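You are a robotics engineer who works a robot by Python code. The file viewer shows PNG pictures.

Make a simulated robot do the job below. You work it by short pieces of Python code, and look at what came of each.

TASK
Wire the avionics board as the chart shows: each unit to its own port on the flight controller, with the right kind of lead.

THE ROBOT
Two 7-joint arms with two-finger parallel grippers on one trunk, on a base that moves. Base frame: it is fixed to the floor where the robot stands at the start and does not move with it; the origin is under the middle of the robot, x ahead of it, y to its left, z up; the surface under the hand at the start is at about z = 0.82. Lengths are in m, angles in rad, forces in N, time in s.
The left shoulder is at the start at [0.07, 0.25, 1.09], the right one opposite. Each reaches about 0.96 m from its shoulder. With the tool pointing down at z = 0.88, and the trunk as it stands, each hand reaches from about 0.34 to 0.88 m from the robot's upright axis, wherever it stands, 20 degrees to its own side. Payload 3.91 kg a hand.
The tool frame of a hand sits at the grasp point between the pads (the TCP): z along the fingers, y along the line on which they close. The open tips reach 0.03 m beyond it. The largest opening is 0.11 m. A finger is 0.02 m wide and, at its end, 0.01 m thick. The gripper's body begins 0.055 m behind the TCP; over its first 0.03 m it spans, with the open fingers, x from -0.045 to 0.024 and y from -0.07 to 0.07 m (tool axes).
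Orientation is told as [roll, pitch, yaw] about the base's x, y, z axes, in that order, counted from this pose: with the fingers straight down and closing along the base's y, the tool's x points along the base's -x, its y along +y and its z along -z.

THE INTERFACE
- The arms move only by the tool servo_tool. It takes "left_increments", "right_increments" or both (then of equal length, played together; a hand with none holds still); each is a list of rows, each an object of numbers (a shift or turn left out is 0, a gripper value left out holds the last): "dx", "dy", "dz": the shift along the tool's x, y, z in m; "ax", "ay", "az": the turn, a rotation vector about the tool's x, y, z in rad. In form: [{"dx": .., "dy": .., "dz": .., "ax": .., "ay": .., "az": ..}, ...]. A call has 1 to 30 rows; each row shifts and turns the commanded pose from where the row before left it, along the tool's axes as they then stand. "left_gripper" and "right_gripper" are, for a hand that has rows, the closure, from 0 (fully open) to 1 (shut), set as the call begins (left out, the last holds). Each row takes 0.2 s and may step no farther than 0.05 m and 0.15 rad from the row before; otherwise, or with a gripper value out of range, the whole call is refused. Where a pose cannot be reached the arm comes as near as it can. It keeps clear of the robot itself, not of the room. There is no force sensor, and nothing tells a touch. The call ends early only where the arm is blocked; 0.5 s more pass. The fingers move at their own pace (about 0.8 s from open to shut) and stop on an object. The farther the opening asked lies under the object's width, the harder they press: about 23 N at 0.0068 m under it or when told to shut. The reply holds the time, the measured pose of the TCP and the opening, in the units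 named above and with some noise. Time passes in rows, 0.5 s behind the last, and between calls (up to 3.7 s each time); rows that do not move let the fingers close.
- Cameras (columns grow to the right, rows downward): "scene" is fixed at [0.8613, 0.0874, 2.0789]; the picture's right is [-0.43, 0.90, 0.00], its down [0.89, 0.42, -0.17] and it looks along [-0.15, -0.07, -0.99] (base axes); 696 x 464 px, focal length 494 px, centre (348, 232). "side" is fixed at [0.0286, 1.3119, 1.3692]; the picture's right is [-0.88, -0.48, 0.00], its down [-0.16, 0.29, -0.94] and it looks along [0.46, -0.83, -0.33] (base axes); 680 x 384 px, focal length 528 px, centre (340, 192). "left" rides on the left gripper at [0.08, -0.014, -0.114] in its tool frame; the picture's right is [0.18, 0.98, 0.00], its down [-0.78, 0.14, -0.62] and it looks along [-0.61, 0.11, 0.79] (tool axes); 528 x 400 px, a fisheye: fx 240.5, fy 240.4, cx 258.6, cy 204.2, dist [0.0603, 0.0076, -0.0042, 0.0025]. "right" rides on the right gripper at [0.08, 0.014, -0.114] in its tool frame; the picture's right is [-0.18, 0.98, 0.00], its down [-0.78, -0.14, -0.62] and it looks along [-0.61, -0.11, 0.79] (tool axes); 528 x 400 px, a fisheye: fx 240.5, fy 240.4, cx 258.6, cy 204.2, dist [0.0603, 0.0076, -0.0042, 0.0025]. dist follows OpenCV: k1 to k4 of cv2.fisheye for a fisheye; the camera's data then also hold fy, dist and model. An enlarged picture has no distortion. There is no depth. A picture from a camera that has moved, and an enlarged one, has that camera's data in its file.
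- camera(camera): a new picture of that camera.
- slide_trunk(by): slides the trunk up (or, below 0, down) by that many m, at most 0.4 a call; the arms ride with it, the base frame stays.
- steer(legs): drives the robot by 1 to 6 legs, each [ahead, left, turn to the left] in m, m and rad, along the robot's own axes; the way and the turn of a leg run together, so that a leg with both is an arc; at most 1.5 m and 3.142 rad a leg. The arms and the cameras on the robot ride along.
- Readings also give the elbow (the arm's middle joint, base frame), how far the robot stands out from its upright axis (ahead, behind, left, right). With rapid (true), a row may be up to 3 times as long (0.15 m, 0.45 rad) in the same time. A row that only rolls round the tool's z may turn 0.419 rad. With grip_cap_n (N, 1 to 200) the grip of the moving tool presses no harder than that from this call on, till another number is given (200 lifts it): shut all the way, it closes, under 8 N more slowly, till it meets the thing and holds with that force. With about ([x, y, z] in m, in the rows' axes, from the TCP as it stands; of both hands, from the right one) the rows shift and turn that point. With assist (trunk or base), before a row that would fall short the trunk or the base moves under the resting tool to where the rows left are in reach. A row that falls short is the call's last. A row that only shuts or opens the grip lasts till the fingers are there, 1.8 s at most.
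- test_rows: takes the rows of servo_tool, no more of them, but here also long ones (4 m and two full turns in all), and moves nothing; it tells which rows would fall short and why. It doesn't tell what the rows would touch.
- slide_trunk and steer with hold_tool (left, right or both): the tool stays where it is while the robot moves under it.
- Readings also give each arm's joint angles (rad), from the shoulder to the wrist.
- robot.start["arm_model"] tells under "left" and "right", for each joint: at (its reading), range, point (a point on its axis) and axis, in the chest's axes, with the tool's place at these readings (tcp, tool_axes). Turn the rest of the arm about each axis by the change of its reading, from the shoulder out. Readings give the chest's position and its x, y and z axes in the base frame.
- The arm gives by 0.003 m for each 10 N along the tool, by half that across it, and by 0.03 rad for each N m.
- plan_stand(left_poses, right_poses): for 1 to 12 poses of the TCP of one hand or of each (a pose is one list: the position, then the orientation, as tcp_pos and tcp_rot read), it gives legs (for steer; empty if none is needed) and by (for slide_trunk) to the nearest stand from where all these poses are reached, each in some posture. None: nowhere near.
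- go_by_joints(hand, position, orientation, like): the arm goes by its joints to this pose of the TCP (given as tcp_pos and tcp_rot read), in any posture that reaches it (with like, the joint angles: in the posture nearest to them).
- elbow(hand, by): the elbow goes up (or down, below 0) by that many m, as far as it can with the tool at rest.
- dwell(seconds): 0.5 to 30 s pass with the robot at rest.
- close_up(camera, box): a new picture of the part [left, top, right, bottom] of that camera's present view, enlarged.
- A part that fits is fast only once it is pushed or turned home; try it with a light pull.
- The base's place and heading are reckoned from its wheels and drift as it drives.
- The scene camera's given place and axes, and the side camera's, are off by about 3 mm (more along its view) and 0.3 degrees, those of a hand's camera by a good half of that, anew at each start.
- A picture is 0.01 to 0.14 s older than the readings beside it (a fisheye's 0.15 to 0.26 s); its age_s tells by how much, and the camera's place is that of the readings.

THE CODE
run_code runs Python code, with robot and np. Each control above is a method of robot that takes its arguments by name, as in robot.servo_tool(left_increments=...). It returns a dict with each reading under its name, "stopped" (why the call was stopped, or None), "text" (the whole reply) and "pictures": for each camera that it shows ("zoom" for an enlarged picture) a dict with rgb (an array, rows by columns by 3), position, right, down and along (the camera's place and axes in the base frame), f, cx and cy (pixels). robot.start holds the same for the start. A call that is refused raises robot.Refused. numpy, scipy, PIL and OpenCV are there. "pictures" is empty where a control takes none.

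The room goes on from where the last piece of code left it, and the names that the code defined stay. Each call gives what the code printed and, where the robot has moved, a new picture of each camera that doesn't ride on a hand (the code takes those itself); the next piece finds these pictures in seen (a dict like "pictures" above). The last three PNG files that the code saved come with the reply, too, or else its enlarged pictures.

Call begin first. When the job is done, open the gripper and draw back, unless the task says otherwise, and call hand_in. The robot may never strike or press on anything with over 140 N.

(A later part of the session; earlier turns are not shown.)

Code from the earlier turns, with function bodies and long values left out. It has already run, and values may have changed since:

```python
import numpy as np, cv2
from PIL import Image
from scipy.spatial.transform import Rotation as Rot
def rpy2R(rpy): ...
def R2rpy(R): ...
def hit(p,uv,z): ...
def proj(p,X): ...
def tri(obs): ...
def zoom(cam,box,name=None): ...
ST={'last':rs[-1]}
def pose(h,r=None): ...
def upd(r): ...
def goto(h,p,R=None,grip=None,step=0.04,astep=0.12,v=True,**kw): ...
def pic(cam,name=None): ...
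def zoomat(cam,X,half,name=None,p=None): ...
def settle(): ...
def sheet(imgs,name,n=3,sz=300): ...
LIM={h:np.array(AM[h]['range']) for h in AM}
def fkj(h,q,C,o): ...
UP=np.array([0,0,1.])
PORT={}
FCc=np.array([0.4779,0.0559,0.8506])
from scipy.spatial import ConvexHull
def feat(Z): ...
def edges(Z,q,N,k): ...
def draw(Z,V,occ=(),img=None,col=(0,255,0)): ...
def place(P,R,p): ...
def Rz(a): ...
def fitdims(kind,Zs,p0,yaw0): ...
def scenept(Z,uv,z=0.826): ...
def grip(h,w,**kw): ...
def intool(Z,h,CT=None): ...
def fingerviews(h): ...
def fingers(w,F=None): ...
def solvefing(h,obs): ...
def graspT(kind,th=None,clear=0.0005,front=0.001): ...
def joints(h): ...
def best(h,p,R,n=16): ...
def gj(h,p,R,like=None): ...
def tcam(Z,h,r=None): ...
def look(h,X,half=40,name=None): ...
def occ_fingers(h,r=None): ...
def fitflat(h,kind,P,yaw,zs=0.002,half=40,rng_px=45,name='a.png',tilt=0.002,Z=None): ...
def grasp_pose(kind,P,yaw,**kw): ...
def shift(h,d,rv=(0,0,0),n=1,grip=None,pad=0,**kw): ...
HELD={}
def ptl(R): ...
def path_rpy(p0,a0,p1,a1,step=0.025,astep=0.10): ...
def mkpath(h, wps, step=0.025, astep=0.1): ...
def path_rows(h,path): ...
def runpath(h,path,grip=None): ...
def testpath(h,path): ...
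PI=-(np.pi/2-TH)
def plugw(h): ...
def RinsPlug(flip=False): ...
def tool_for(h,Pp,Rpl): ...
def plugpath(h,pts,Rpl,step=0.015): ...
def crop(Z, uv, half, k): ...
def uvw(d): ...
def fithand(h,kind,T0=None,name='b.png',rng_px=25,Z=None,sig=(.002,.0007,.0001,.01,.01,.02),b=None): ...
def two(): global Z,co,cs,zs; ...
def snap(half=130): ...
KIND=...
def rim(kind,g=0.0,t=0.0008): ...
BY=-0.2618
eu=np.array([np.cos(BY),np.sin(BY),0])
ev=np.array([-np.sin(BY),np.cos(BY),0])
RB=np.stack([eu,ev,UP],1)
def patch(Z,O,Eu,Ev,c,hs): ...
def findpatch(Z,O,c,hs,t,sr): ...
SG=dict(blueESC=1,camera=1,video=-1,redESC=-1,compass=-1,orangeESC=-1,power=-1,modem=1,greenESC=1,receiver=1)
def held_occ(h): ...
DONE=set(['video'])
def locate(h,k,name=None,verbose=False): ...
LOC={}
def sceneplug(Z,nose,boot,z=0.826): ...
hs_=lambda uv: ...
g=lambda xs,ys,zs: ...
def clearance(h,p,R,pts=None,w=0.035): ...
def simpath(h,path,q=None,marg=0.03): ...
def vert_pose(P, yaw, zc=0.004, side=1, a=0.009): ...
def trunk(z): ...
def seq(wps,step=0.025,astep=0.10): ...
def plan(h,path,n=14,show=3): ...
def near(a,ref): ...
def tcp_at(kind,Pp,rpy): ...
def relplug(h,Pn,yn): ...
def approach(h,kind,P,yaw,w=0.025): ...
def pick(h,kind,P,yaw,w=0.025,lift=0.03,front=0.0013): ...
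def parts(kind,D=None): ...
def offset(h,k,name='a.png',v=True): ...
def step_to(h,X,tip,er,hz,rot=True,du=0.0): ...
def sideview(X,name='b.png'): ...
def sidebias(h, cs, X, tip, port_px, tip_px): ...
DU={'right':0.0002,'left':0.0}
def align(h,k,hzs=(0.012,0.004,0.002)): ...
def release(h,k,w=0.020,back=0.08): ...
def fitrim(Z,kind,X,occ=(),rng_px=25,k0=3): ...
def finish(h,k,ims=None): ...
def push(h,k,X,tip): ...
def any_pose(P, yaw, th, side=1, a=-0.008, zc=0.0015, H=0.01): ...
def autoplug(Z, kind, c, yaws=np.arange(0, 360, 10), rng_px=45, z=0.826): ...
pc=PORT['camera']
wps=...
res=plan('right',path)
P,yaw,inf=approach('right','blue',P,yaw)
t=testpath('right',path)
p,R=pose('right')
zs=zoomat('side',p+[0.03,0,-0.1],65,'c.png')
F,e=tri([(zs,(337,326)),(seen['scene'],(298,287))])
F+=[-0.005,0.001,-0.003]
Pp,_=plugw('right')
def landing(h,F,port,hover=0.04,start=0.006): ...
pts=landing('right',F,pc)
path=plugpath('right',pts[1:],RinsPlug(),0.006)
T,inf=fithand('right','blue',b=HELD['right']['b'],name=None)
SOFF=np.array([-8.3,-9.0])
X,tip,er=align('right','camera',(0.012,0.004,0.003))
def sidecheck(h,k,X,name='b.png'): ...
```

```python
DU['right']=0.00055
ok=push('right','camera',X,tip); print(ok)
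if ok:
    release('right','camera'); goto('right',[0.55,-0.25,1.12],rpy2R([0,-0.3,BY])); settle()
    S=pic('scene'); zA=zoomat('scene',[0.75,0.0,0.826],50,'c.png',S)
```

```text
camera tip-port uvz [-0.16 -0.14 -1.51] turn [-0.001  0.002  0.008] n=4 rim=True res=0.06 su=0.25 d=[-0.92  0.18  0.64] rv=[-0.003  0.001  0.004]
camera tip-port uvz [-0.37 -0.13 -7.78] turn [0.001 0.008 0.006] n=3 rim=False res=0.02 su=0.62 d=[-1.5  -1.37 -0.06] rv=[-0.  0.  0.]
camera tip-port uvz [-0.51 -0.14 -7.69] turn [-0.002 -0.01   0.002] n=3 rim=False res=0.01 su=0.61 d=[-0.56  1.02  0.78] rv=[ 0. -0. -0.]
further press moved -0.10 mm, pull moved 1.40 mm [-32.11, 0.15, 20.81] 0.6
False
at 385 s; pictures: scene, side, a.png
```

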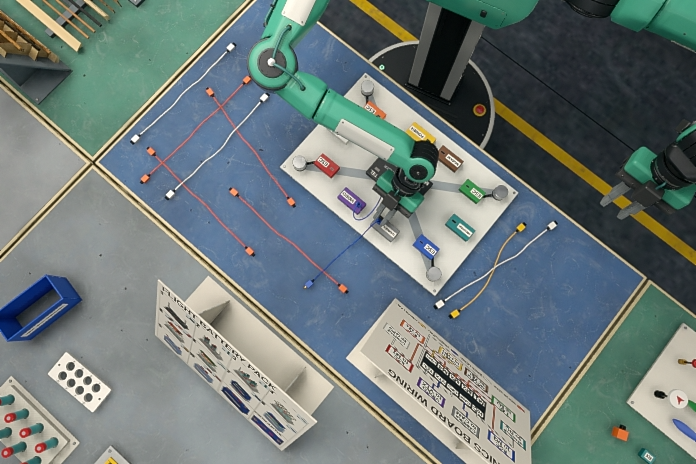

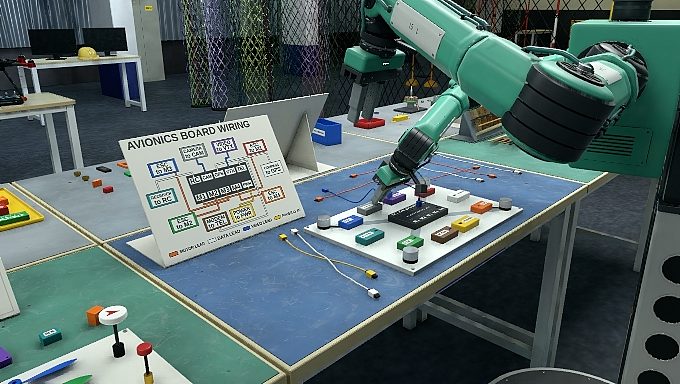

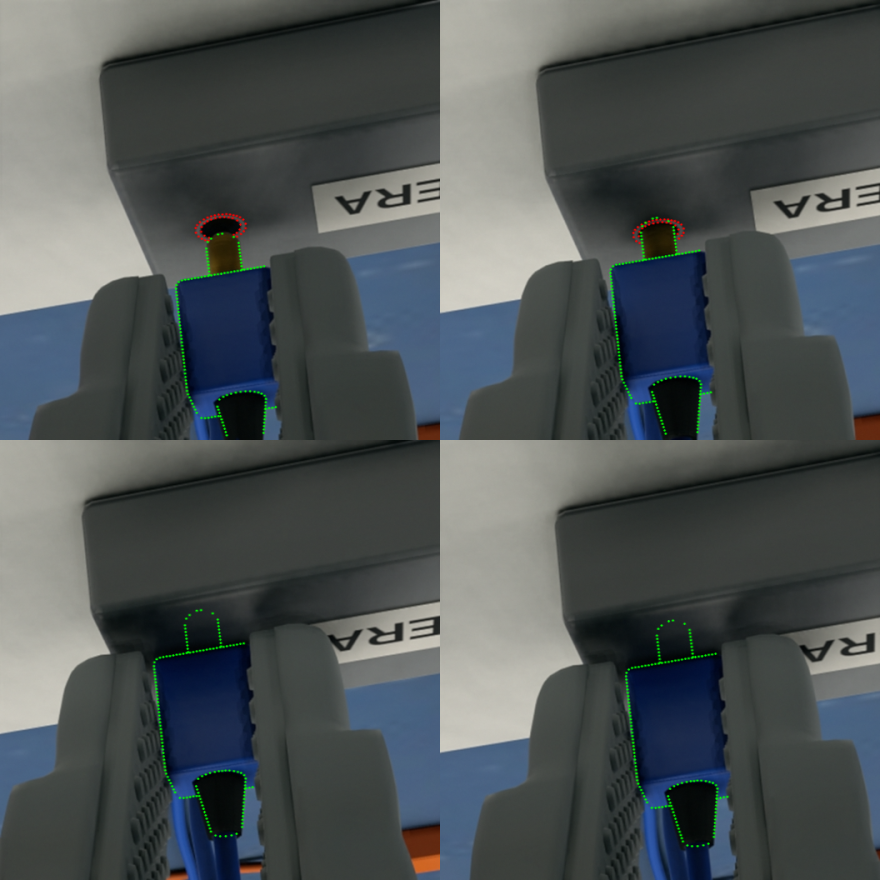

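```python
def finish(h,k,ims=None):
    ims=ims or []
    X,tip,er=offset(h,k,None); d1=(tip-X)[2]; ims.append(LOC['img'])
    shift(h,[0,0,-0.0015],n=1,pad=2)
    shift(h,[0,0,0.007],n=3,pad=1); shift(h,[0,0,0.002],n=2,pad=2)
    X,tip2,er=offset(h,k,None); d2=(tip2-X)[2]; ims.append(LOC['img'])
    shift(h,[0,0,-0.002],n=1,pad=1)
    T,inf=fithand(h,HELD[h]['kind'],b=HELD[h]['b'],name=None)
    print('depth pressed %.2f, under pull %.2f mm'%(d1*1000,d2*1000),inf['tcp_in_plug'],inf['inl'])
    sheet(ims,'a.png',2,440); return d2<-0.0072 and d2-d1<0.0005
release('right','camera'); goto('right',[0.55,-0.25,1.12],rpy2R([0,-0.3,BY])); settle()
S=pic('scene'); zA=zoomat('scene',[0.82,-0.03,0.826],38,None,S)
P,yaw=autoplug(zA,'blue',[0.825,-0.04],np.arange(-50,10,4),rng_px=60); print(P,np.degrees(yaw))
zoomat('side',PORT['camera']+[0.02,-0.0,0.03],40,'c.png');
```

```text
seated: gap -0.70 mm turn [ 0.012  0.003 -0.016] {'n': 82, 'inl': 0.68, 'med': 0.38} n=4 rim=False res=0.01 su=0.45 d=[-0.5  -1.01  0.63] rv=[ 0. -0. -0.]
right at [ 0.5517 -0.2515  1.1166] err mm [ 1.7 -1.5 -3.4] rot err [ 0.004 -0.001 -0.003] w 0.0201
[ 0.8288 -0.0396  0.826 ] -22.000000000000007
at 392 s; pictures: scene, side, b.png, a.png, c.png
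```

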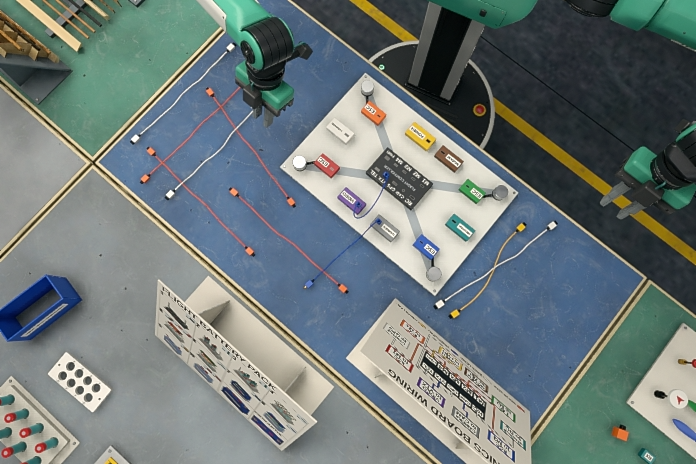

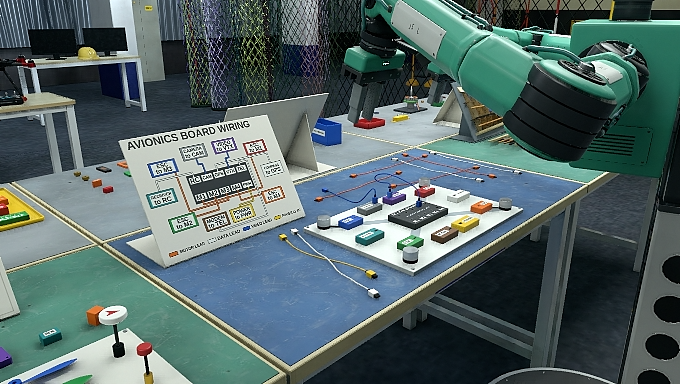

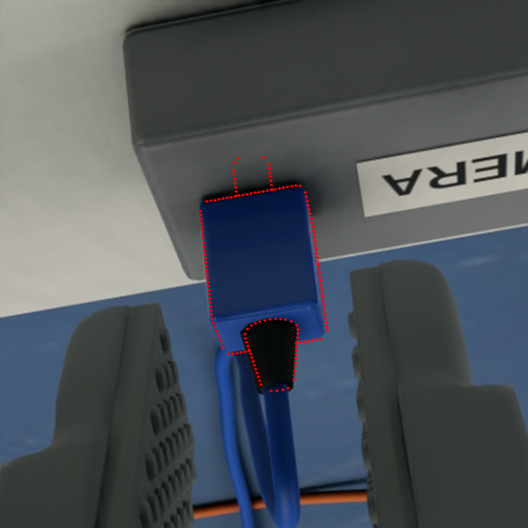

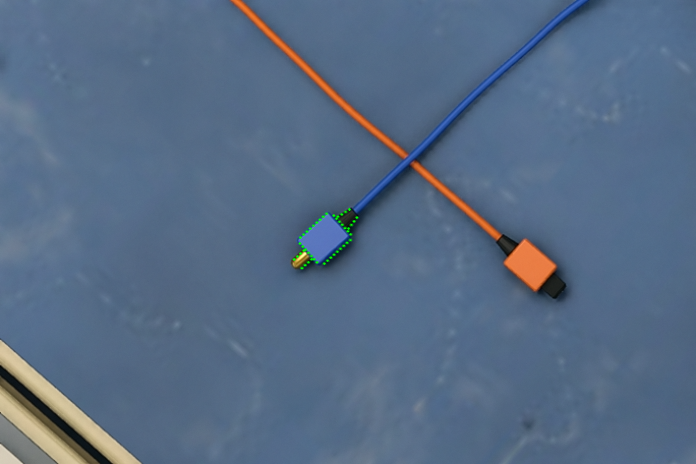

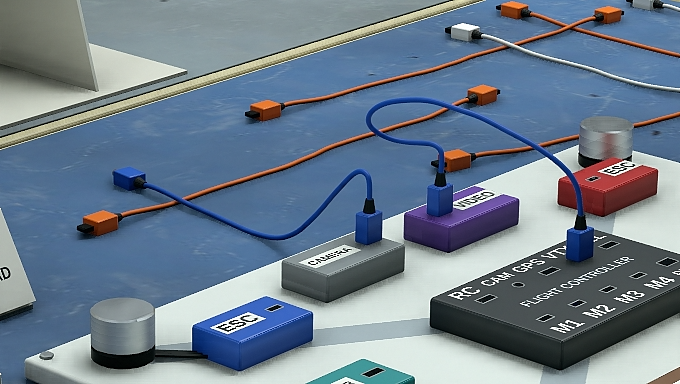

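```python
def orbit(kind,P,yaw,anchor,port,s,r_mid=0.09,z_mid=0.98,hover=0.04,ai_=None,nseg=8):
    ai_=np.array([0,PI,BY]) if ai_ is None else ai_
    pt,Rt=grasp_pose(kind,P,yaw); ap=R2rpy(Rt)
    d0=(P-anchor)[:2]; d1=(port-anchor)[:2]; f0=np.arctan2(d0[1],d0[0]); f1=np.arctan2(d1[1],d1[0])
    df=(s*(f1-f0))%(2*np.pi)*s
    dy=ai_[2]-ap[2]; dy+=2*np.pi*np.round((df-dy)/(2*np.pi))
    r0,r1=np.linalg.norm(d0),np.linalg.norm(d1); out=[]
    for t in np.arange(1,nseg+1)/nseg:
        w=np.sin(np.pi*t)**0.7 if t<1 else 0
        r=(r0+(r1-r0)*t)*(1-w)+r_mid*w; f=f0+df*(3*t*t-2*t**3); z=(P[2]+0.03+(port[2]+hover-P[2]-0.03)*t)*(1-w)+z_mid*w
        a=np.array([0,ap[1]+(ai_[1]-ap[1])*min(1,t*1.25),ap[2]+dy*(3*t*t-2*t**3)])
        out.append((tcp_at(kind,(anchor[0]+r*np.cos(f),anchor[1]+r*np.sin(f),z),a),a))
    pre=[(pt+[0,0,0.2],ap),(pt+[0,0,0.035],ap),(pt,ap),(pt+[0,0,0.03],ap)]
    return pre,out,[(tcp_at(kind,port,out[-1][1]),out[-1][1])],round(np.degrees(df)),round(np.degrees(dy))
for h in ('left','right'):
    for s in (1,-1):
        pre,mid,post,df,dy=orbit('blue',P,yaw,PORT['camera'],PORT['CAM'],s); print(h,s,df,dy); plan(h,seq(pre+mid+post),show=2)
```

```text
left 1 190 187
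start [ 1.47  0.27 -1.63  1.33  0.7  -0.8  -2.09] {'ok': True, 'margin': np.float64(0.23), 'elbow': np.float64(1.01), 'clear': np.float64(0.084), 'q': array([ 0.78,  0.64, -1.34,  2.17,  0.35, -1.44,  1.16])}
start [ 1.87  0.11 -2.31  1.33  0.81 -0.47 -1.53] {'ok': True, 'margin': np.float64(0.03), 'elbow': np.float64(1.17), 'clear': np.float64(0.084), 'q': array([ 1.6 ,  0.47, -2.25,  2.17,  0.49, -1.12,  1.89])}
left -1 -170 -173
start [ 1.67  0.23 -1.95  1.33 -2.36  0.65  1.29] {'ok': True, 'margin': np.float64(0.08), 'elbow': np.float64(1.13), 'clear': np.float64(0.107), 'q': array([ 1.8 ,  0.28, -2.49,  2.17, -2.67,  0.98, -0.96])}
right 1 190 187
start [ 1.59  0.12 -1.84  1.22 -2.44  1.35  1.71] {'ok': True, 'margin': np.float64(0.2), 'elbow': np.float64(1.13), 'clear': np.float64(0.084), 'q': array([ 1.61, -0.12, -2.15,  1.78, -2.17,  1.4 , -0.77])}
start [ 1.94 -0.11 -2.49  1.22 -1.94  0.98  1.99] {'ok': True, 'margin': np.float64(0.03), 'elbow': np.float64(1.2), 'clear': np.float64(0.084), 'q': array([ 1.8 , -0.27, -2.33,  1.78, -2.01,  1.17, -0.64])}
right -1 -170 -173
start [ 1.77  0.05 -2.14  1.22  0.93 -1.2  -1.28] {'ok': True, 'margin': np.float64(0.3), 'elbow': np.float64(1.13), 'clear': np.float64(0.107), 'q': array([ 1.32,  0.02, -1.88,  1.78,  0.73, -1.65,  2.15])}
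start [ 1.48  0.14 -1.66  1.22  0.55 -1.42 -1.53] {'ok': True, 'margin': np.float64(0.03), 'elbow': np.float64(0.96), 'clear': np.float64(0.107), 'q': array([ 0.88,  0.07, -1.46,  1.78,  0.29, -1.89,  1.73])}
at 392 s; pictures: none, as the robot has not moved
```

```python
def park(h):
    s=1 if h=='left' else -1; p,R=pose(h); a=R2rpy(R); tgt=np.array([0.45,s*0.47,1.2])
    for ye in sorted([BY+2*np.pi*k for k in (-1,0,1)]+[a[2]],key=lambda y:abs(y-a[2])+(3 if y==a[2] else 0)):
        path=mkpath(h,[(np.r_[p[:2],max(p[2],1.08)],a),(tgt,(0,-0.3,ye))])
        if 'every row' in testpath(h,path): return runpath(h,path)
    print('no park path')
park('right'); trunk(1.32)
pre,mid,post,df,dy=orbit('blue',P,yaw,PORT['camera'],PORT['CAM'],1); path=seq(pre+mid+post); res=plan('left',path); print(joints('left'))
gj('left',*path[0],res[0][1])
t=testpath('left',mkpath('left',pre[1:]+mid+post)); print(t); assert 'every row' in t
P,yaw,inf=approach('left','blue',P,yaw); assert inf['inl']>0.55
pick('left','blue',P,yaw)
```

```text
right at [ 0.4522 -0.4705  1.2017] err mm [ 2.2 -0.5  1.7] rot err [-0.003 -0.003  0.007] q [ 1.64  1.52 -1.21  2.13 -1.57  1.74 -2.3 ] w 0.0201
chest [0.0022, -0.0016, 1.3189] [0.4508 0.4521 1.1982] [ 0.4519 -0.4708  1.2013]
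start [ 1.64  0.15 -2.16  1.25  0.61 -0.53 -1.57] {'ok': True, 'margin': np.float64(0.33), 'elbow': np.float64(1.17), 'clear': np.float64(0.084), 'q': array([ 1.15,  0.59, -1.94,  2.03,  0.3 , -1.17,  1.6 ])}
start [ 1.3   0.25 -1.57  1.25  0.54 -0.74 -2.1 ] {'ok': True, 'margin': np.float64(0.33), 'elbow': np.float64(1.0), 'clear': np.float64(0.084), 'q': array([ 0.4 ,  0.55, -1.06,  2.03,  0.15, -1.32,  0.9 ])}
start [ 1.79  0.01 -2.49  1.25  0.53 -0.4  -1.14] {'ok': True, 'margin': np.float64(0.03), 'elbow': np.float64(1.2), 'clear': np.float64(0.084), 'q': array([ 1.32,  0.52, -2.14,  2.03,  0.32, -1.12,  1.78])}
[ 2.     1.602 -1.808  2.175  1.576 -1.445  0.319]
left joints [ 1.64  0.17 -2.15  1.28  0.6  -0.55 -1.56] err mm [ 0.4 -1.6  0.8] elbow [0.4672, 0.2998, 1.3348]
every row is in reach
hover [ 0.8305 -0.0405  0.8227] -0.411 {'n': 128, 'inl': 0.71, 'med': 0.64, 'tilt': [-0.001, 0.0]}
low [ 0.8295 -0.0408  0.8253] -0.403 {'n': 154, 'inl': 0.76, 'med': 0.58, 'tilt': [0.001, 0.0]}
  tcp in plug [-32.52  -0.33  21.47] err [ 0.62  0.33 -0.66] 0.75
  tcp in plug [-31.75   0.06  21.31] err [-0.14 -0.06 -0.5 ] 0.75
  tcp in plug [-30.9    0.5   20.15] err [-1.   -0.5   0.66] 0.77
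  tcp in plug [-31.89  -0.38  19.94] err [-0.01  0.38  0.87] 0.76
width 0.0132
in hand {'n': 86, 'inl': 0.88, 'med': 0.43, 'tcp_in_plug': [-32.83, -0.18, 20.82], 'rot': [-0.012, 0.0, 0.004]} 0.0132
at 410 s; pictures: scene, side, a.png, b.png
```

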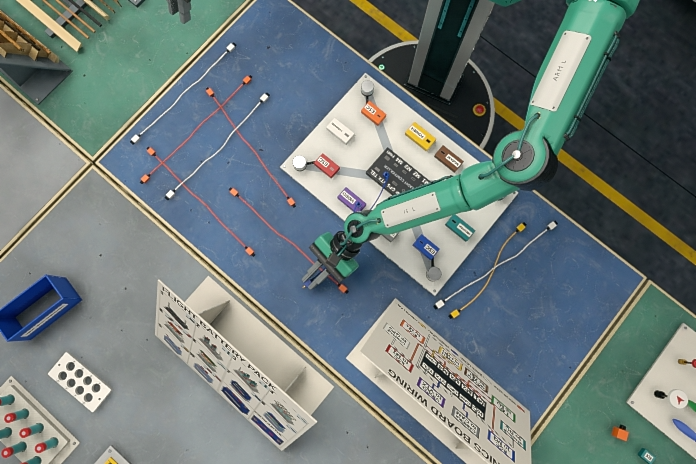

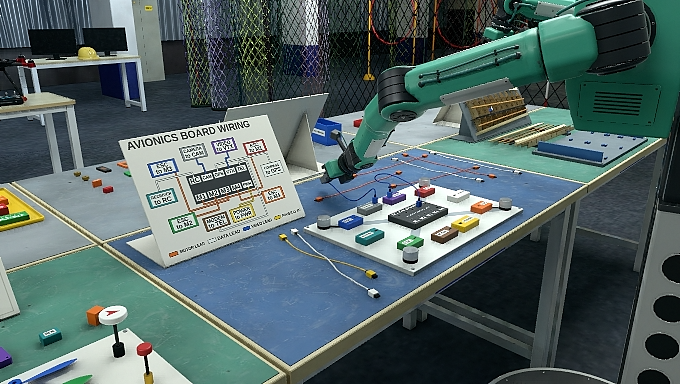

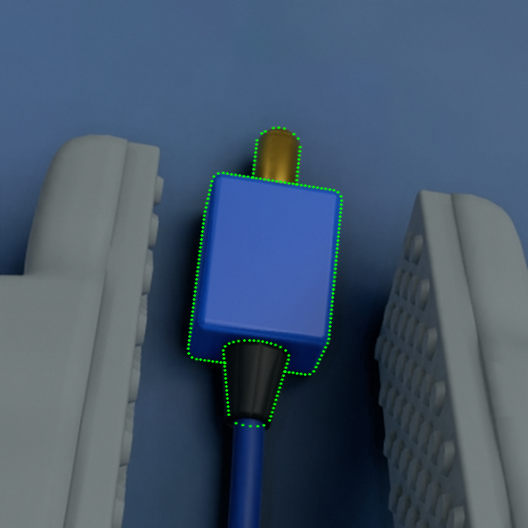

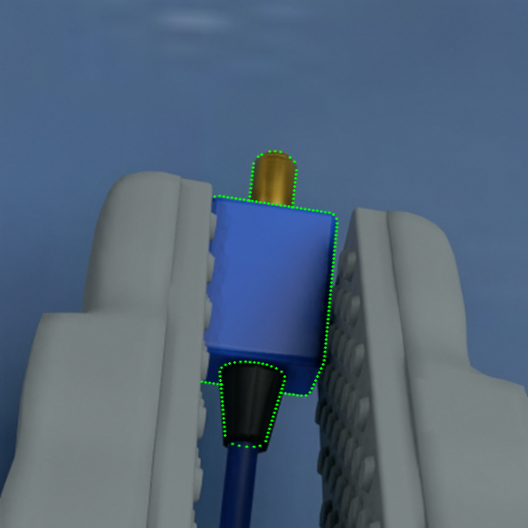

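```python
T,inf=fithand('left','blue',b=0.0200,name=None); print(inf); HELD['left'].update(T=T,b=0.0200)
p,R=pose('left'); path=mkpath('left',mid,step=0.012,astep=0.08); t=testpath('left',path); print(t); assert 'every row' in t
runpath('left',path); settle()
T,inf=fithand('left','blue',b=0.0200,name=None); print(inf)
zoomat('scene',PORT['CAM']+[0.05,0.0,0],45,'c.png')
X,tip,er=offset('left','CAM'); zoomat('side',PORT['CAM']+[0.02,-0.0,0.03],40,'b.png');
```

```text
{'n': 85, 'inl': 0.81, 'med': 0.53, 'tcp_in_plug': [-32.43, -0.28, 20.02], 'rot': [-0.011, -0.001, 0.002]}
every row is in reach
left at [0.4838 0.0825 0.9221] err mm [-0.3 -1.8 -0.1] rot err [-0.001  0.003  0.008] q [ 1.09  0.64 -1.78  2.12  0.35 -1.26  1.48] w 0.0131
{'n': 85, 'inl': 0.85, 'med': 0.53, 'tcp_in_plug': [-32.53, -0.18, 20.01], 'rot': [-0.007, -0.001, -0.008]}
CAM tip-port uvz [-1.07 -0.27 32.07] turn [ 0.003 -0.005 -0.015] n=13 rim=True res=0.29 su=0.04 d=[-0.56 -1.62 -0.36] rv=[ 0.001 -0.001  0.003]
at 423 s; pictures: scene, side, c.png, a.png, b.png
```

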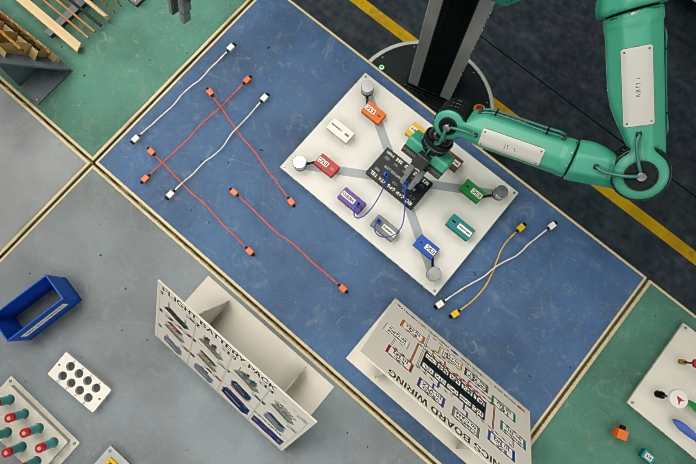

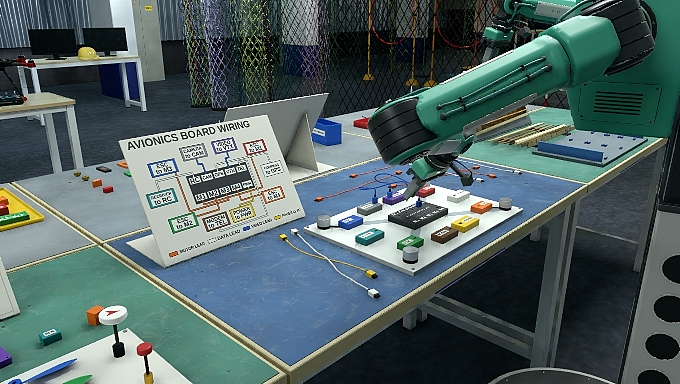

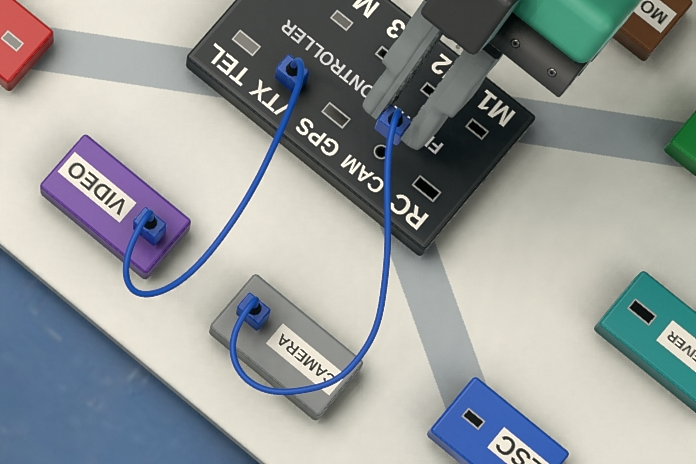

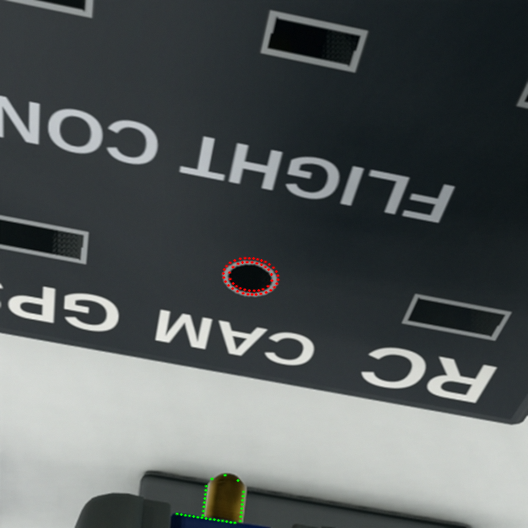

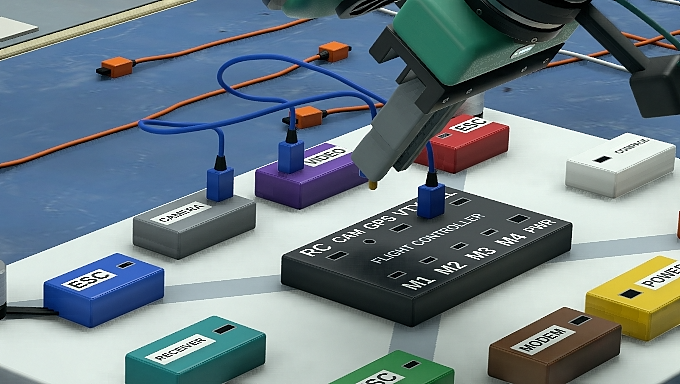

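```python
upd(robot.elbow(hand='left',by=0.06)); print(ST['last']['left_elbow'])
DU['left']=0.0003
X,tip,er=align('left','CAM',(0.012,0.004,0.003))
sidecheck('left','CAM',X)
```

```text
[0.3995, 0.4557, 1.2182]
CAM tip-port uvz [-0.98 -0.43 31.94] turn [ 0.004 -0.005 -0.015] n=12 rim=True res=0.29 su=0.04 d=[-0.92 -1.31 -0.33] rv=[-0.    -0.001  0.002]
CAM tip-port uvz [ 0.58  0.44 11.62] turn [-0.002  0.001 -0.001] n=12 rim=True res=0.29 su=0.03 d=[-2.59 -1.54 -0.04] rv=[ 0.001 -0.     0.001]
CAM tip-port uvz [ 0.33 -0.44  3.86] turn [-0.002  0.001 -0.001] n=10 rim=True res=0.37 su=0.04 d=[-1.22 -1.38  0.03] rv=[0.002 0.    0.001]
CAM tip-port uvz [ 0.76 -0.24  2.38] turn [-0.002  0.001 -0.001] n=9 rim=True res=0.40 su=0.04 d=[-0.76 -1.04 -1.19] rv=[0.001 0.    0.001]
side scale px/mm 21.4
at 427 s; pictures: scene, side, a.png, b.png
```

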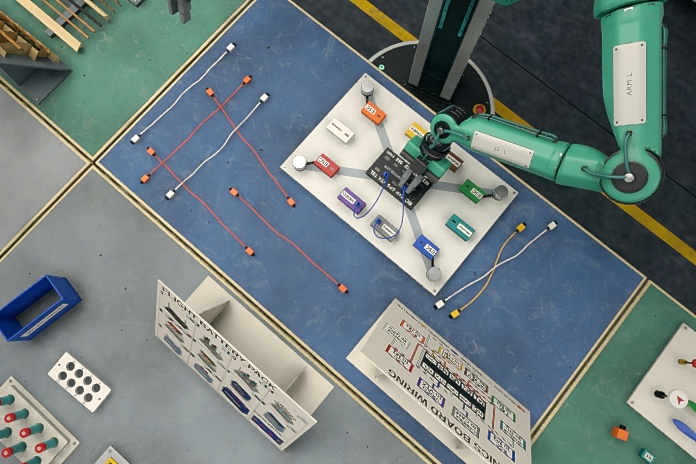

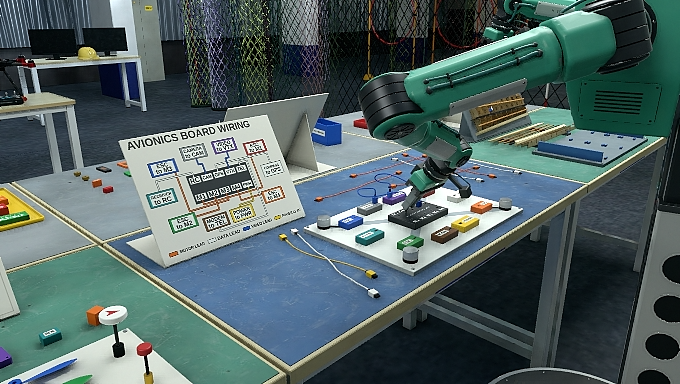

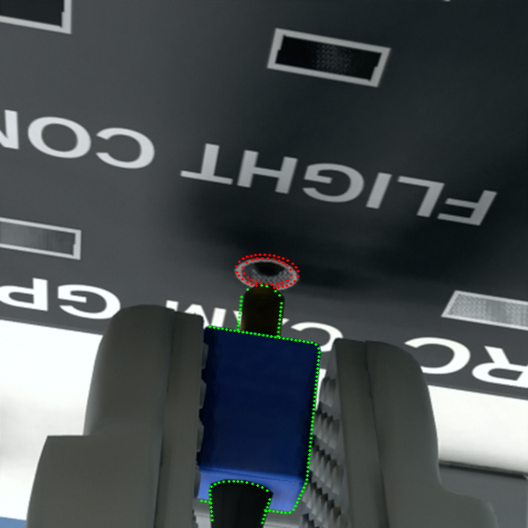

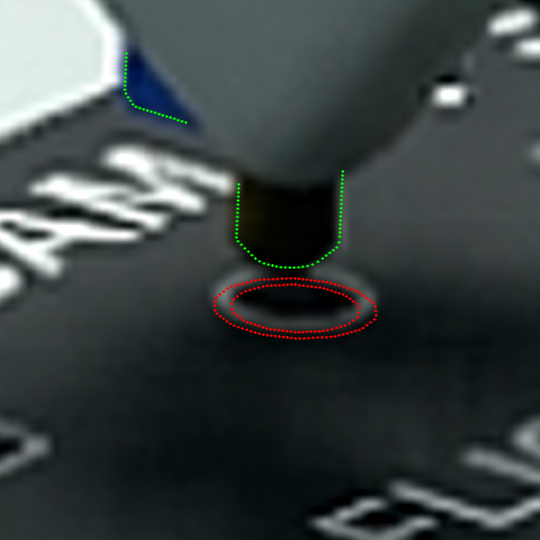

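```python
DU['left']=0.0002; B0={'left':-0.0008,'right':0.0}
ok=push('left','CAM',X,tip); print(ok)
if ok:
    release('left','CAM'); goto('left',[0.5,0.3,1.15],rpy2R([0,-0.3,BY])); settle()
    S=pic('scene'); zoomat('side',PORT['CAM']+[0.03,-0.0,0.03],40,'c.png')
```

```text
CAM tip-port uvz [-0.18 -0.38 -1.24] turn [0.005 0.006 0.001] n=10 rim=True res=0.39 su=0.04 d=[-1.47 -0.56 -0.73] rv=[-0.001 -0.    -0.001]
CAM tip-port uvz [-0.1  -0.37 -7.61] turn [0.003 0.013 0.001] n=7 rim=False res=0.06 su=0.04 d=[-1.18 -0.86 -0.74] rv=[0.002 0.    0.002]
CAM tip-port uvz [-0.16 -0.35 -7.56] turn [0.007 0.002 0.004] n=9 rim=False res=0.06 su=0.04 d=[-1.05 -0.89 -0.67] rv=[-0.001 -0.003  0.   ]
depth pressed -7.61, under pull -7.56 mm [-32.62, -0.14, 20.0] 0.53
True
seated: gap -0.30 mm turn [ 0.008 -0.005  0.017] {'n': 85, 'inl': 0.91, 'med': 0.48} n=10 rim=False res=0.05 su=0.04 d=[-0.33 -1.78 -1.55] rv=[ 0.001 -0.     0.001]
left at [0.4987 0.3017 1.15  ] err mm [-1.3  1.7  0. ] rot err [-0.005 -0.002  0.001] w 0.0203
at 439 s; pictures: scene, side, a.png, b.png, c.png
```

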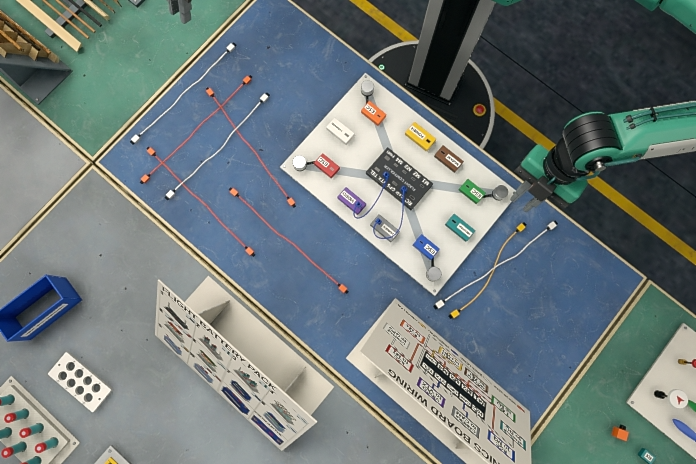

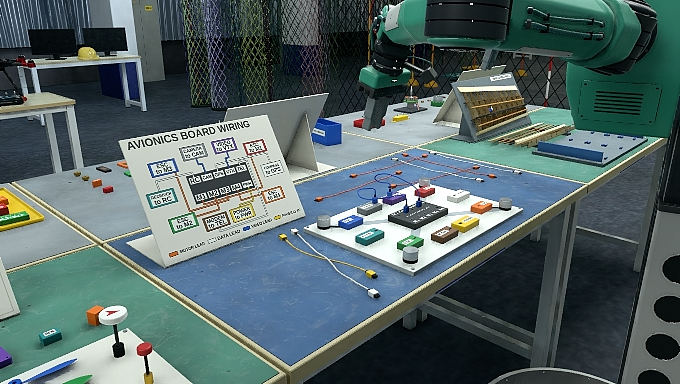

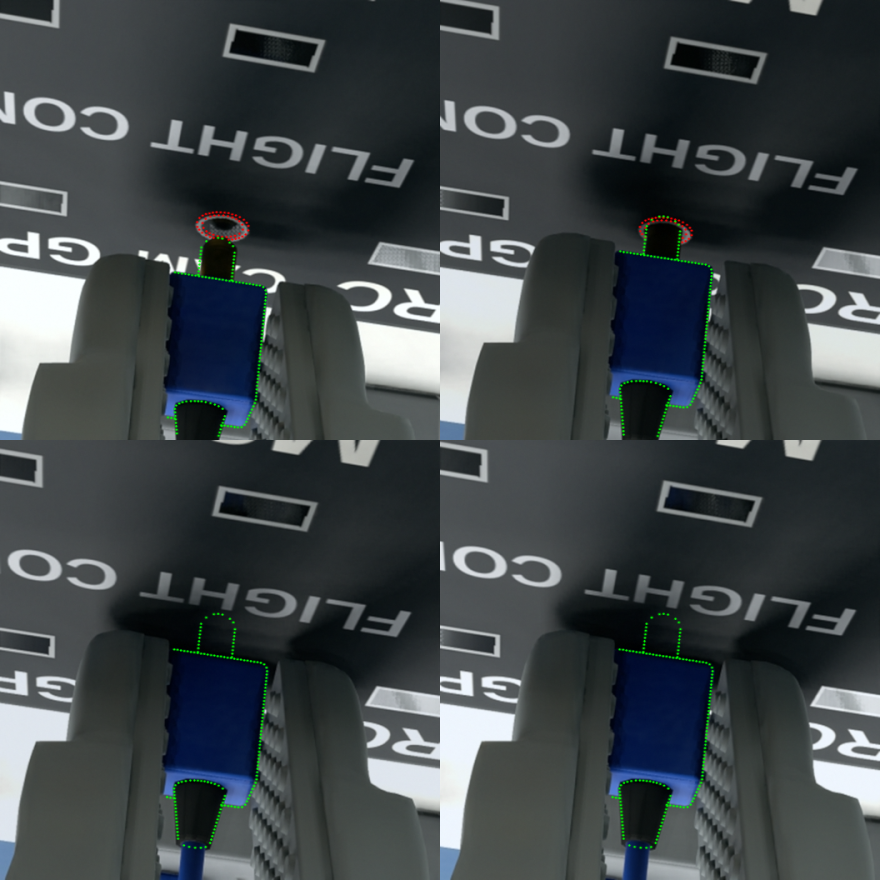

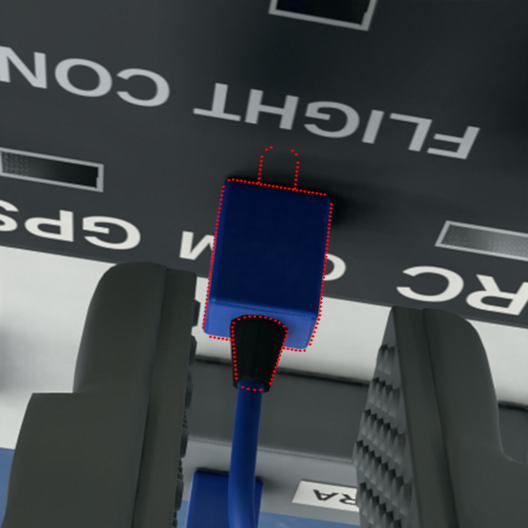

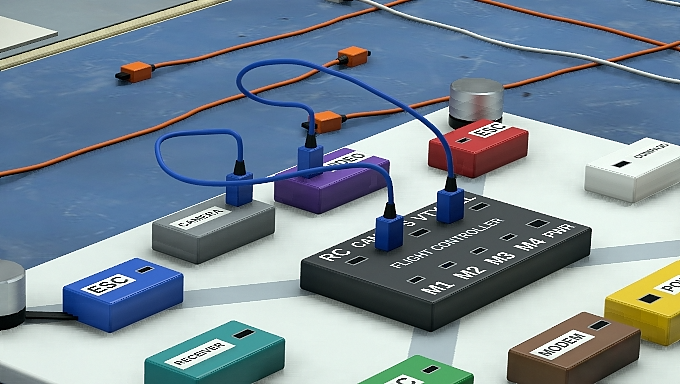

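```python
zb=zoom('scene',[270,60,530,310])
MOT=[scenept(zb,uv,0.865) for uv in [(287,48),(161,190),(410,397),(534,246)]]; print([uvw(m-FCc) for m in MOT])
def boxeq(u0,u1,v0,v1,z1): return ConvexHull(np.array([FCc*[1,1,0]+eu*u+ev*v+UP*z for u in (u0,u1) for v in (v0,v1) for z in (0.7,z1)])).equations
def boardeqs():
    E=[boxeq(-.175,.175,-.262,.262,0.831),boxeq(-.044,.044,-.076,.076,0.851)]
    for m in MOT: u,v=(m-FCc)@eu,(m-FCc)@ev; E.append(boxeq(u-.018,u+.018,v-.018,v+.018,0.867))
    for k in SG:
        u,v=(PORT[k]-FCc)@eu,(PORT[k]-FCc)@ev; E.append(boxeq(u-.02,u+.02,*sorted((v-SG[k]*.013,v+SG[k]*.067)),0.851))
    for k in DONE:
        u,v=(PORT[k]-FCc)@eu,(PORT[k]-FCc)@ev; E.append(boxeq(u-.005,u+.005,v-.007,v+.007,0.877))
    return E
DENSE=np.array(g((-.024,.024),np.linspace(-.064,.064,17),np.linspace(-.05,-.1,6))+g((-.045,),np.linspace(-.02,.02,5),np.linspace(-.058,-.1,5))+[(0.036*np.cos(t),0.036*np.sin(t),z) for t in np.linspace(0,6.28,12) for z in (-.115,-.135,-.155)]+g((.072,.102),np.linspace(-.03,.03,7),(-.11,-.145)))
def bclear(p,R,w=0.034,fing=True):
    P=np.vstack([DENSE]+([g((-.011,.011),(-w/2-.013,-w/2,w/2,w/2+.013),np.linspace(.03,-.04,8))] if fing else []))@R.T+p
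    return round(float(min((P@e[:,:3].T+e[:,3]).max(1).min() for e in boardeqs())),4)
def pick(h,kind,P,yaw,w=0.025,lift=0.03,front=0.0013):
    Rg,tg=graspT(kind,front=front); b0=tg[2]-0.0005+B0[h]
    pt,Rt=grasp_pose(kind,P,yaw,front=front)
    goto(h,pt+[0,0,0.009],Rt,grip=1-w/0.11,step=0.01,v=False); settle()
    P,yaw,inf=fitflat(h,kind,P,yaw,name='a.png',rng_px=28); print('low',P,round(yaw,3),inf)
    assert inf['inl']>0.5
    pt,Rt=grasp_pose(kind,P,yaw,front=front); p,R=pose(h)
    shift(h,pt+[0,0,0.0005+B0[h]]-p,rv=Rot.from_matrix(Rt@R.T).as_rotvec(),n=2,pad=2)
    for it in range(4):
        P,yaw,inf=fitflat(h,kind,P,yaw,name='a.png',rng_px=25); t=relplug(h,P,yaw); e=np.array([tg[0],0,b0])-t
        print('  tcp in plug',np.round(t*1000,2),'err',np.round(e*1000,2),inf['inl'])
        if abs(e[0])<0.0006 and abs(e[1])<0.0012 and e[2]>-0.0005: break
        if it==3: break
        dz=min(e[2],0)-0.0002 if e[2]<-0.0003 else 0
        shift(h,Rz(yaw)@np.array([e[0],e[1],dz]),pad=3)
    b=max(t[2],b0-0.0002)
    r=grip(h,0); print('width',r[h+'_width']); assert 0.0115<r[h+'_width']<0.0145
    shift(h,[0,0,lift],n=4,pad=2)
    T,inf=fithand(h,kind,b=b,name='b.png'); print('in hand',inf,ST['last'][h+'_width']); HELD[h]=dict(kind=kind,T=T,b=b)
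    return P,yaw
zA=zoomat('scene',[0.73,0.28,0.826],38,None,S)
P,yaw=autoplug(zA,'white',[0.722,0.283],np.arange(-50,0,3)); print(P,np.degrees(yaw))
pt,Rt=grasp_pose('white',P,yaw); print('clear',bclear(pt,Rt),bclear(pt,Rt,0.025,False))
pr=PORT['receiver']; dirn=np.array([np.cos(0.75),np.sin(0.75),0]); Hl=pr+0.31*dirn; Hl[2]=1.17
ap=R2rpy(Rt)
for k in (0,1):
    ai=np.array([0,PI,BY+2*np.pi*k])
    wps=[(pt+[-0.05,0.03,0.22],ap),(pt+[0,0,0.035],ap),(pt,ap),(pt+[-0.05,0.05,0.15],ap),((0.62,0.38,1.22),ap*[1,0.6,1]),((0.64,0.40,1.22),(0,-0.2,ai[2])),(tcp_at('white',Hl,ai),ai),(tcp_at('white',pr+[0,0,0.04],ai),ai),(tcp_at('white',pr,ai),ai)]
    print(k); plan('left',seq(wps),show=2)
print(joints('left'))
```

```text
[array([-134.24, -222.67,   14.4 ]), array([ 138.32, -219.96,   14.4 ]), array([138.23, 219.37,  14.4 ]), array([-131.77,  218.99,   14.4 ])]
[0.7327 0.2765 0.826 ] -31.999999999999993
clear -0.0075 0.0255
0
start [ 0.44  0.01  0.41  1.83  0.59 -1.61  2.38] {'ok': True, 'margin': np.float64(0.03), 'elbow': np.float64(0.95), 'clear': np.float64(0.047), 'q': array([ 0.56,  0.96, -1.2 ,  2.05,  0.35, -0.99,  0.98])}
1
[ 1.894  1.208 -1.906  2.229  1.428 -1.25   0.784]
at 439 s; pictures: a.png
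```

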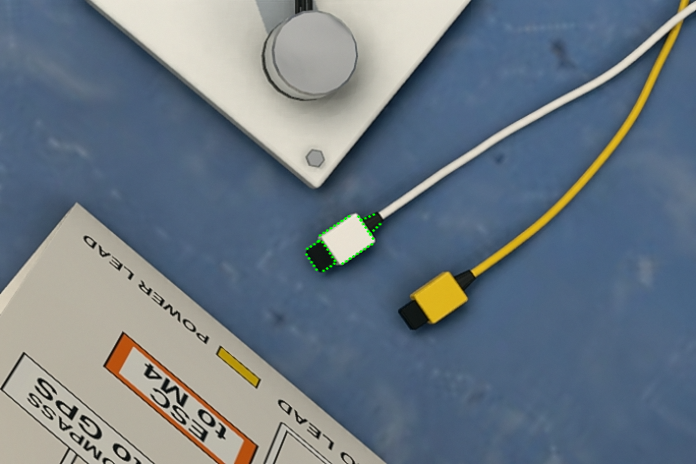

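```python
def ik1(h,p,R,q0,C,o,marg=0.08,it=60,null=3):
    q=np.array(q0,float); lo,hi=LIM[h][:,0]+marg,LIM[h][:,1]-marg; q=np.clip(q,lo,hi)
    for i in range(it):
        a,b,pts,J=fkj(h,q,C,o); e=np.r_[p-a,0.3*Rot.from_matrix(R@b.T).as_rotvec()]; J=J.copy(); J[3:]*=0.3
        if np.linalg.norm(e)<3e-4 and i>null: return q,pts
        for k in range(3):
            Ji=J.T@np.linalg.inv(J@J.T+1e-4*np.eye(6)); dq=Ji@e
            if i<null:
                gq=np.clip(0.6-(q-LIM[h][:,0]),0,1)-np.clip(0.6-(LIM[h][:,1]-q),0,1)
                ge=np.r_[np.cross(J[3:,:3].T/0.3,pts[3]-pts[:3])[:,2],np.zeros(4)]*np.clip(1.15-pts[3][2],0,1)*10
                n_=np.linalg.svd(J)[2][-1]; dq=dq+n_*np.clip(n_@(gq+ge)*0.3,-0.04,0.04)
            bad=((q<=lo+1e-9)&(dq<0))|((q>=hi-1e-9)&(dq>0))
            if not bad.any(): break
            J[:,bad]=0
        dq*=min(1,0.5/max(1e-9,np.abs(dq).max())); q=np.clip(q+dq,lo,hi)
    return None,None
zA=zoomat('scene',[0.424,0.462,0.826],38,None,S)
P,yaw=autoplug(zA,'white',[0.420,0.462],np.arange(130,180,3)); print(P,np.degrees(yaw))
pt,Rt=grasp_pose('white',P,yaw); ap=R2rpy(Rt); ai=np.array([0,PI,BY]); print(ap,bclear(pt,Rt))
Hl[2]=1.16
wps=[(pt+[0.08,0,0.2],ap*[1,0.6,1]),(pt+[0,0,0.035],ap),(pt,ap),(pt+[0.0,0.0,0.03],ap),((0.52,0.44,1.0),ap*[1,0.3,1]),((0.60,0.42,1.2),(0,-0.2,BY)),(tcp_at('white',Hl,ai),ai),(tcp_at('white',pr+[0,0,0.04],ai),ai),(tcp_at('white',pr,ai),ai)]
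path=seq(wps); res=plan('left',path); print(joints('left'))
```

```text
[0.4093 0.4654 0.826 ] 154.0
[-0.      0.9599 -0.4538] 0.0349
start [ 1.72  0.96 -2.1   1.56  1.72 -1.75  0.1 ] {'ok': True, 'margin': np.float64(0.24), 'elbow': np.float64(1.22), 'clear': np.float64(0.216), 'q': array([ 1.16,  0.96, -1.94,  2.05,  0.29, -0.88,  1.42])}
start [ 1.46  1.02 -1.7   1.56  1.57 -1.91  0.11] {'ok': True, 'margin': np.float64(0.13), 'elbow': np.float64(1.22), 'clear': np.float64(0.216), 'q': array([ 1.16,  0.96, -1.94,  2.05,  0.29, -0.88,  1.42])}
[ 1.894  1.208 -1.906  2.229  1.428 -1.25   0.784]
at 439 s; pictures: a.png
```

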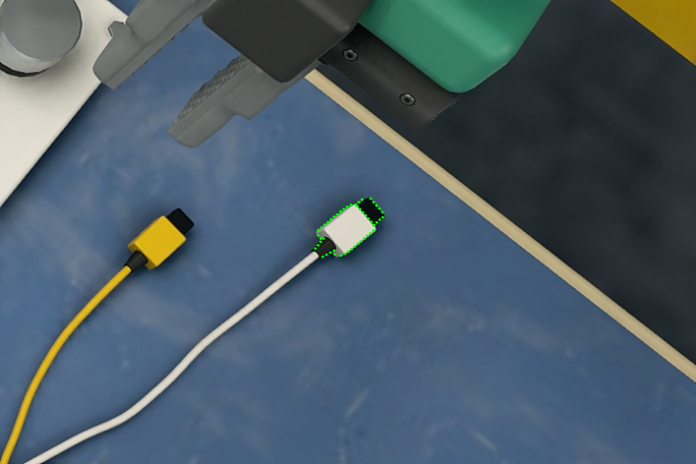

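```python
wps[4]=((0.53,0.41,1.0),ap*[1,0.3,1]); wps[5]=((0.64,0.33,1.2),(0,-0.3,BY))
path=mkpath('left',wps); t=testpath('left',path); print(t); assert 'every row' in t
runpath('left',mkpath('left',wps[:1]))
P,yaw,inf=approach('left','white',P,yaw); assert inf['inl']>0.55
pick('left','white',P,yaw)
path=mkpath('left',wps[4:7],step=0.012,astep=0.06); t=testpath('left',path); print(t); assert 'every row' in t
runpath('left',path); upd(robot.dwell(seconds=5))
p,R=pose('left'); zs=zoomat('side',p+[0.03,0,-0.16],110,'c.png')
```

```text
every row is in reach
left at [0.5196 0.4526 1.0476] err mm [1.9 1.  0.1] rot err [0.005 0.    0.   ] q [ 1.73  0.97 -2.1   1.57  1.72 -1.75  0.1 ] w 0.0203
hover [0.4106 0.4647 0.8267] 2.656 {'n': 147, 'inl': 0.87, 'med': 0.32, 'tilt': [0.001, 0.0]}
low [0.4105 0.4661 0.8266] 2.656 {'n': 168, 'inl': 0.86, 'med': 0.31, 'tilt': [0.001, 0.0]}
  tcp in plug [-30.8    0.92  21.36] err [-1.09 -0.92 -1.2 ] 0.85
  tcp in plug [-32.03  -0.15  19.87] err [0.13 0.15 0.28] 0.85
width 0.013
in hand {'n': 102, 'inl': 0.85, 'med': 0.22, 'tcp_in_plug': [-31.98, -0.31, 19.97], 'rot': [-0.004, -0.001, -0.001]} 0.013
every row is in reach
left at [0.7297 0.442  1.193 ] err mm [ 0.  -2.8  1.4] rot err [ 0.006 -0.002  0.001] q [ 1.77  1.08 -1.78  1.49  1.56 -0.94  0.17] w 0.013
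at 466 s; pictures: scene, side, a.png, b.png, c.png
```

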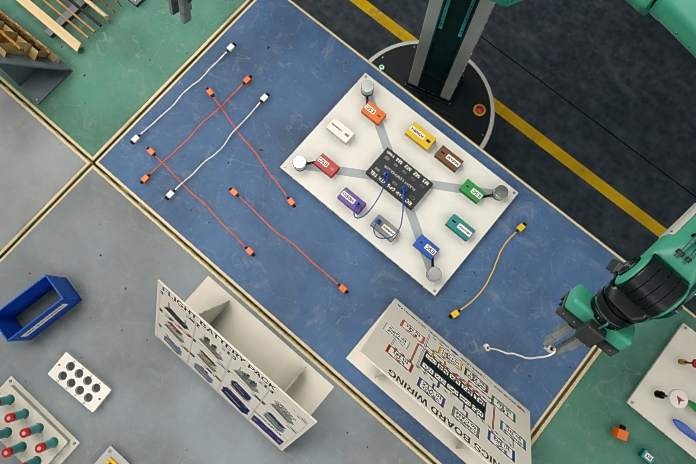

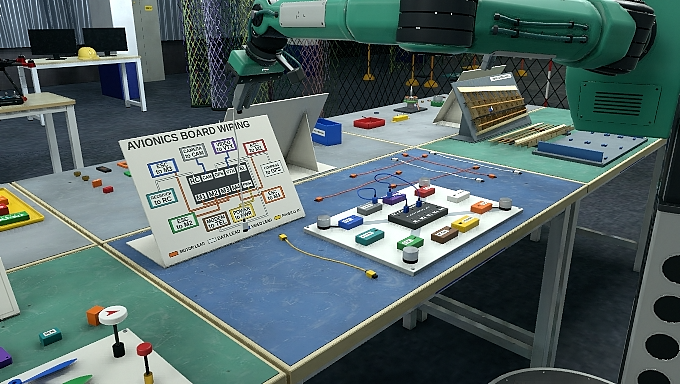

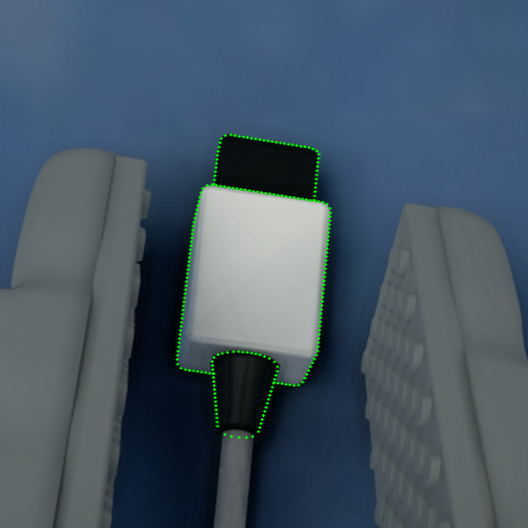

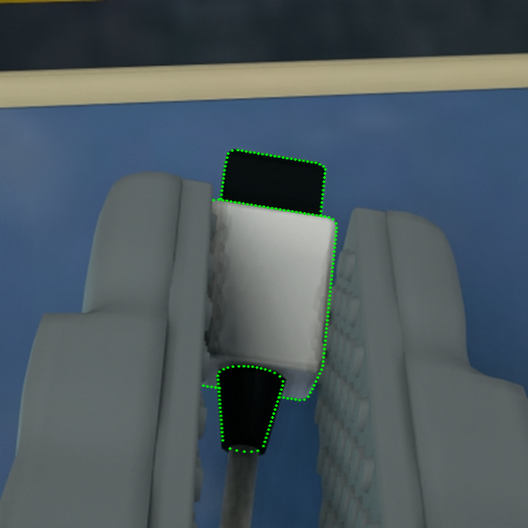

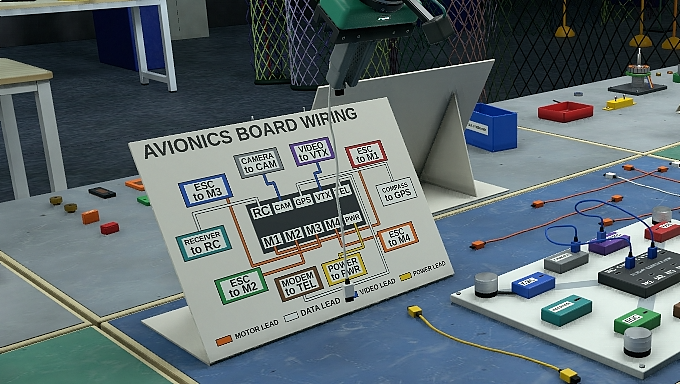

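```python
def fixside(Z):
    q=dict(Z); q['cx']=Z['cx']+SOFF[0]*Z['f']/3376; q['cy']=Z['cy']+SOFF[1]*Z['f']/3376; return q
def fixscene(Z):
    q=dict(Z); q['position']=np.array(Z['position'])+[-0.0068,0.001,0]; return q
F,e=tri([(fixside(zs),(349,301)),(fixscene(seen['scene']),(485,347))]); Pp,_=plugw('left'); print(F,e,F-Pp)
pts=landing('left',F,pr); print(np.array(pts))
runpath('left',plugpath('left',pts[:1],RinsPlug(),0.006)); upd(robot.dwell(seconds=2))
path=plugpath('left',pts[1:],RinsPlug(),0.006); t=testpath('left',path); print(t); assert 'every row' in t
runpath('left',path); settle()
T,inf=fithand('left','white',b=HELD['left']['b'],name=None); print(inf)
X,tip,er=align('left','receiver',(0.012,0.004,0.003))
sidecheck('left','receiver',X)
zoomat('scene',pr+[0.1,0.1,0],55,'c.png');
```

```text
[0.7754 0.4137 0.8666] [array([-0.1, -0. ]), array([ 0., -0.])] [ 0.0264 -0.023  -0.2945]
[[0.749  0.4368 1.1215]
 [0.7152 0.4054 1.106 ]
 [0.6814 0.3741 1.0837]
 [0.6475 0.3428 1.0546]
 [0.6137 0.3115 1.0188]
 [0.5799 0.2801 0.9761]
 [0.5506 0.253  0.9337]
 [0.5236 0.2279 0.8901]]
left at [0.7299 0.4434 1.1524] err mm [ 0.1  1.1 -1.1] rot err [ 0.001  0.003 -0.002] q [ 1.74  1.08 -1.84  1.48  1.57 -0.85  0.16] w 0.013
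every row is in reach
left at [0.5071 0.2305 0.9222] err mm [ 2.7 -3.   0.1] rot err [ 0.001  0.002 -0.004] q [ 1.24  1.   -1.93  2.13  0.37 -0.91  1.37] w 0.013
{'n': 103, 'inl': 0.91, 'med': 0.34, 'tcp_in_plug': [-31.99, -0.26, 19.98], 'rot': [-0.007, 0.005, -0.008]}
receiver tip-port uvz [ 2.57  0.08 32.75] turn [-0.001 -0.002  0.003] n=5 rim=True res=0.06 su=0.33 d=[-1.61 -0.89 -0.77] rv=[-0.002  0.    -0.001]
receiver tip-port uvz [ 0.19 -0.09 11.95] turn [ 0.002  0.008 -0.009] n=5 rim=True res=0.06 su=0.37 d=[-1.08 -1.23 -0.75] rv=[-0.002  0.001 -0.001]
receiver tip-port uvz [1.09 0.01 4.2 ] turn [ 0.007 -0.003  0.003] n=5 rim=True res=0.06 su=0.36 d=[-1.25 -2.07 -0.78] rv=[-0.002  0.001 -0.   ]
receiver tip-port uvz [-0.21  0.24  2.15] turn [ 0.007 -0.003  0.004] n=5 rim=True res=0.06 su=0.38 d=[-0.57 -1.55  0.67] rv=[-0.003  0.001  0.001]
side scale px/mm 23.4
at 488 s; pictures: scene, side, a.png, b.png, c.png
```

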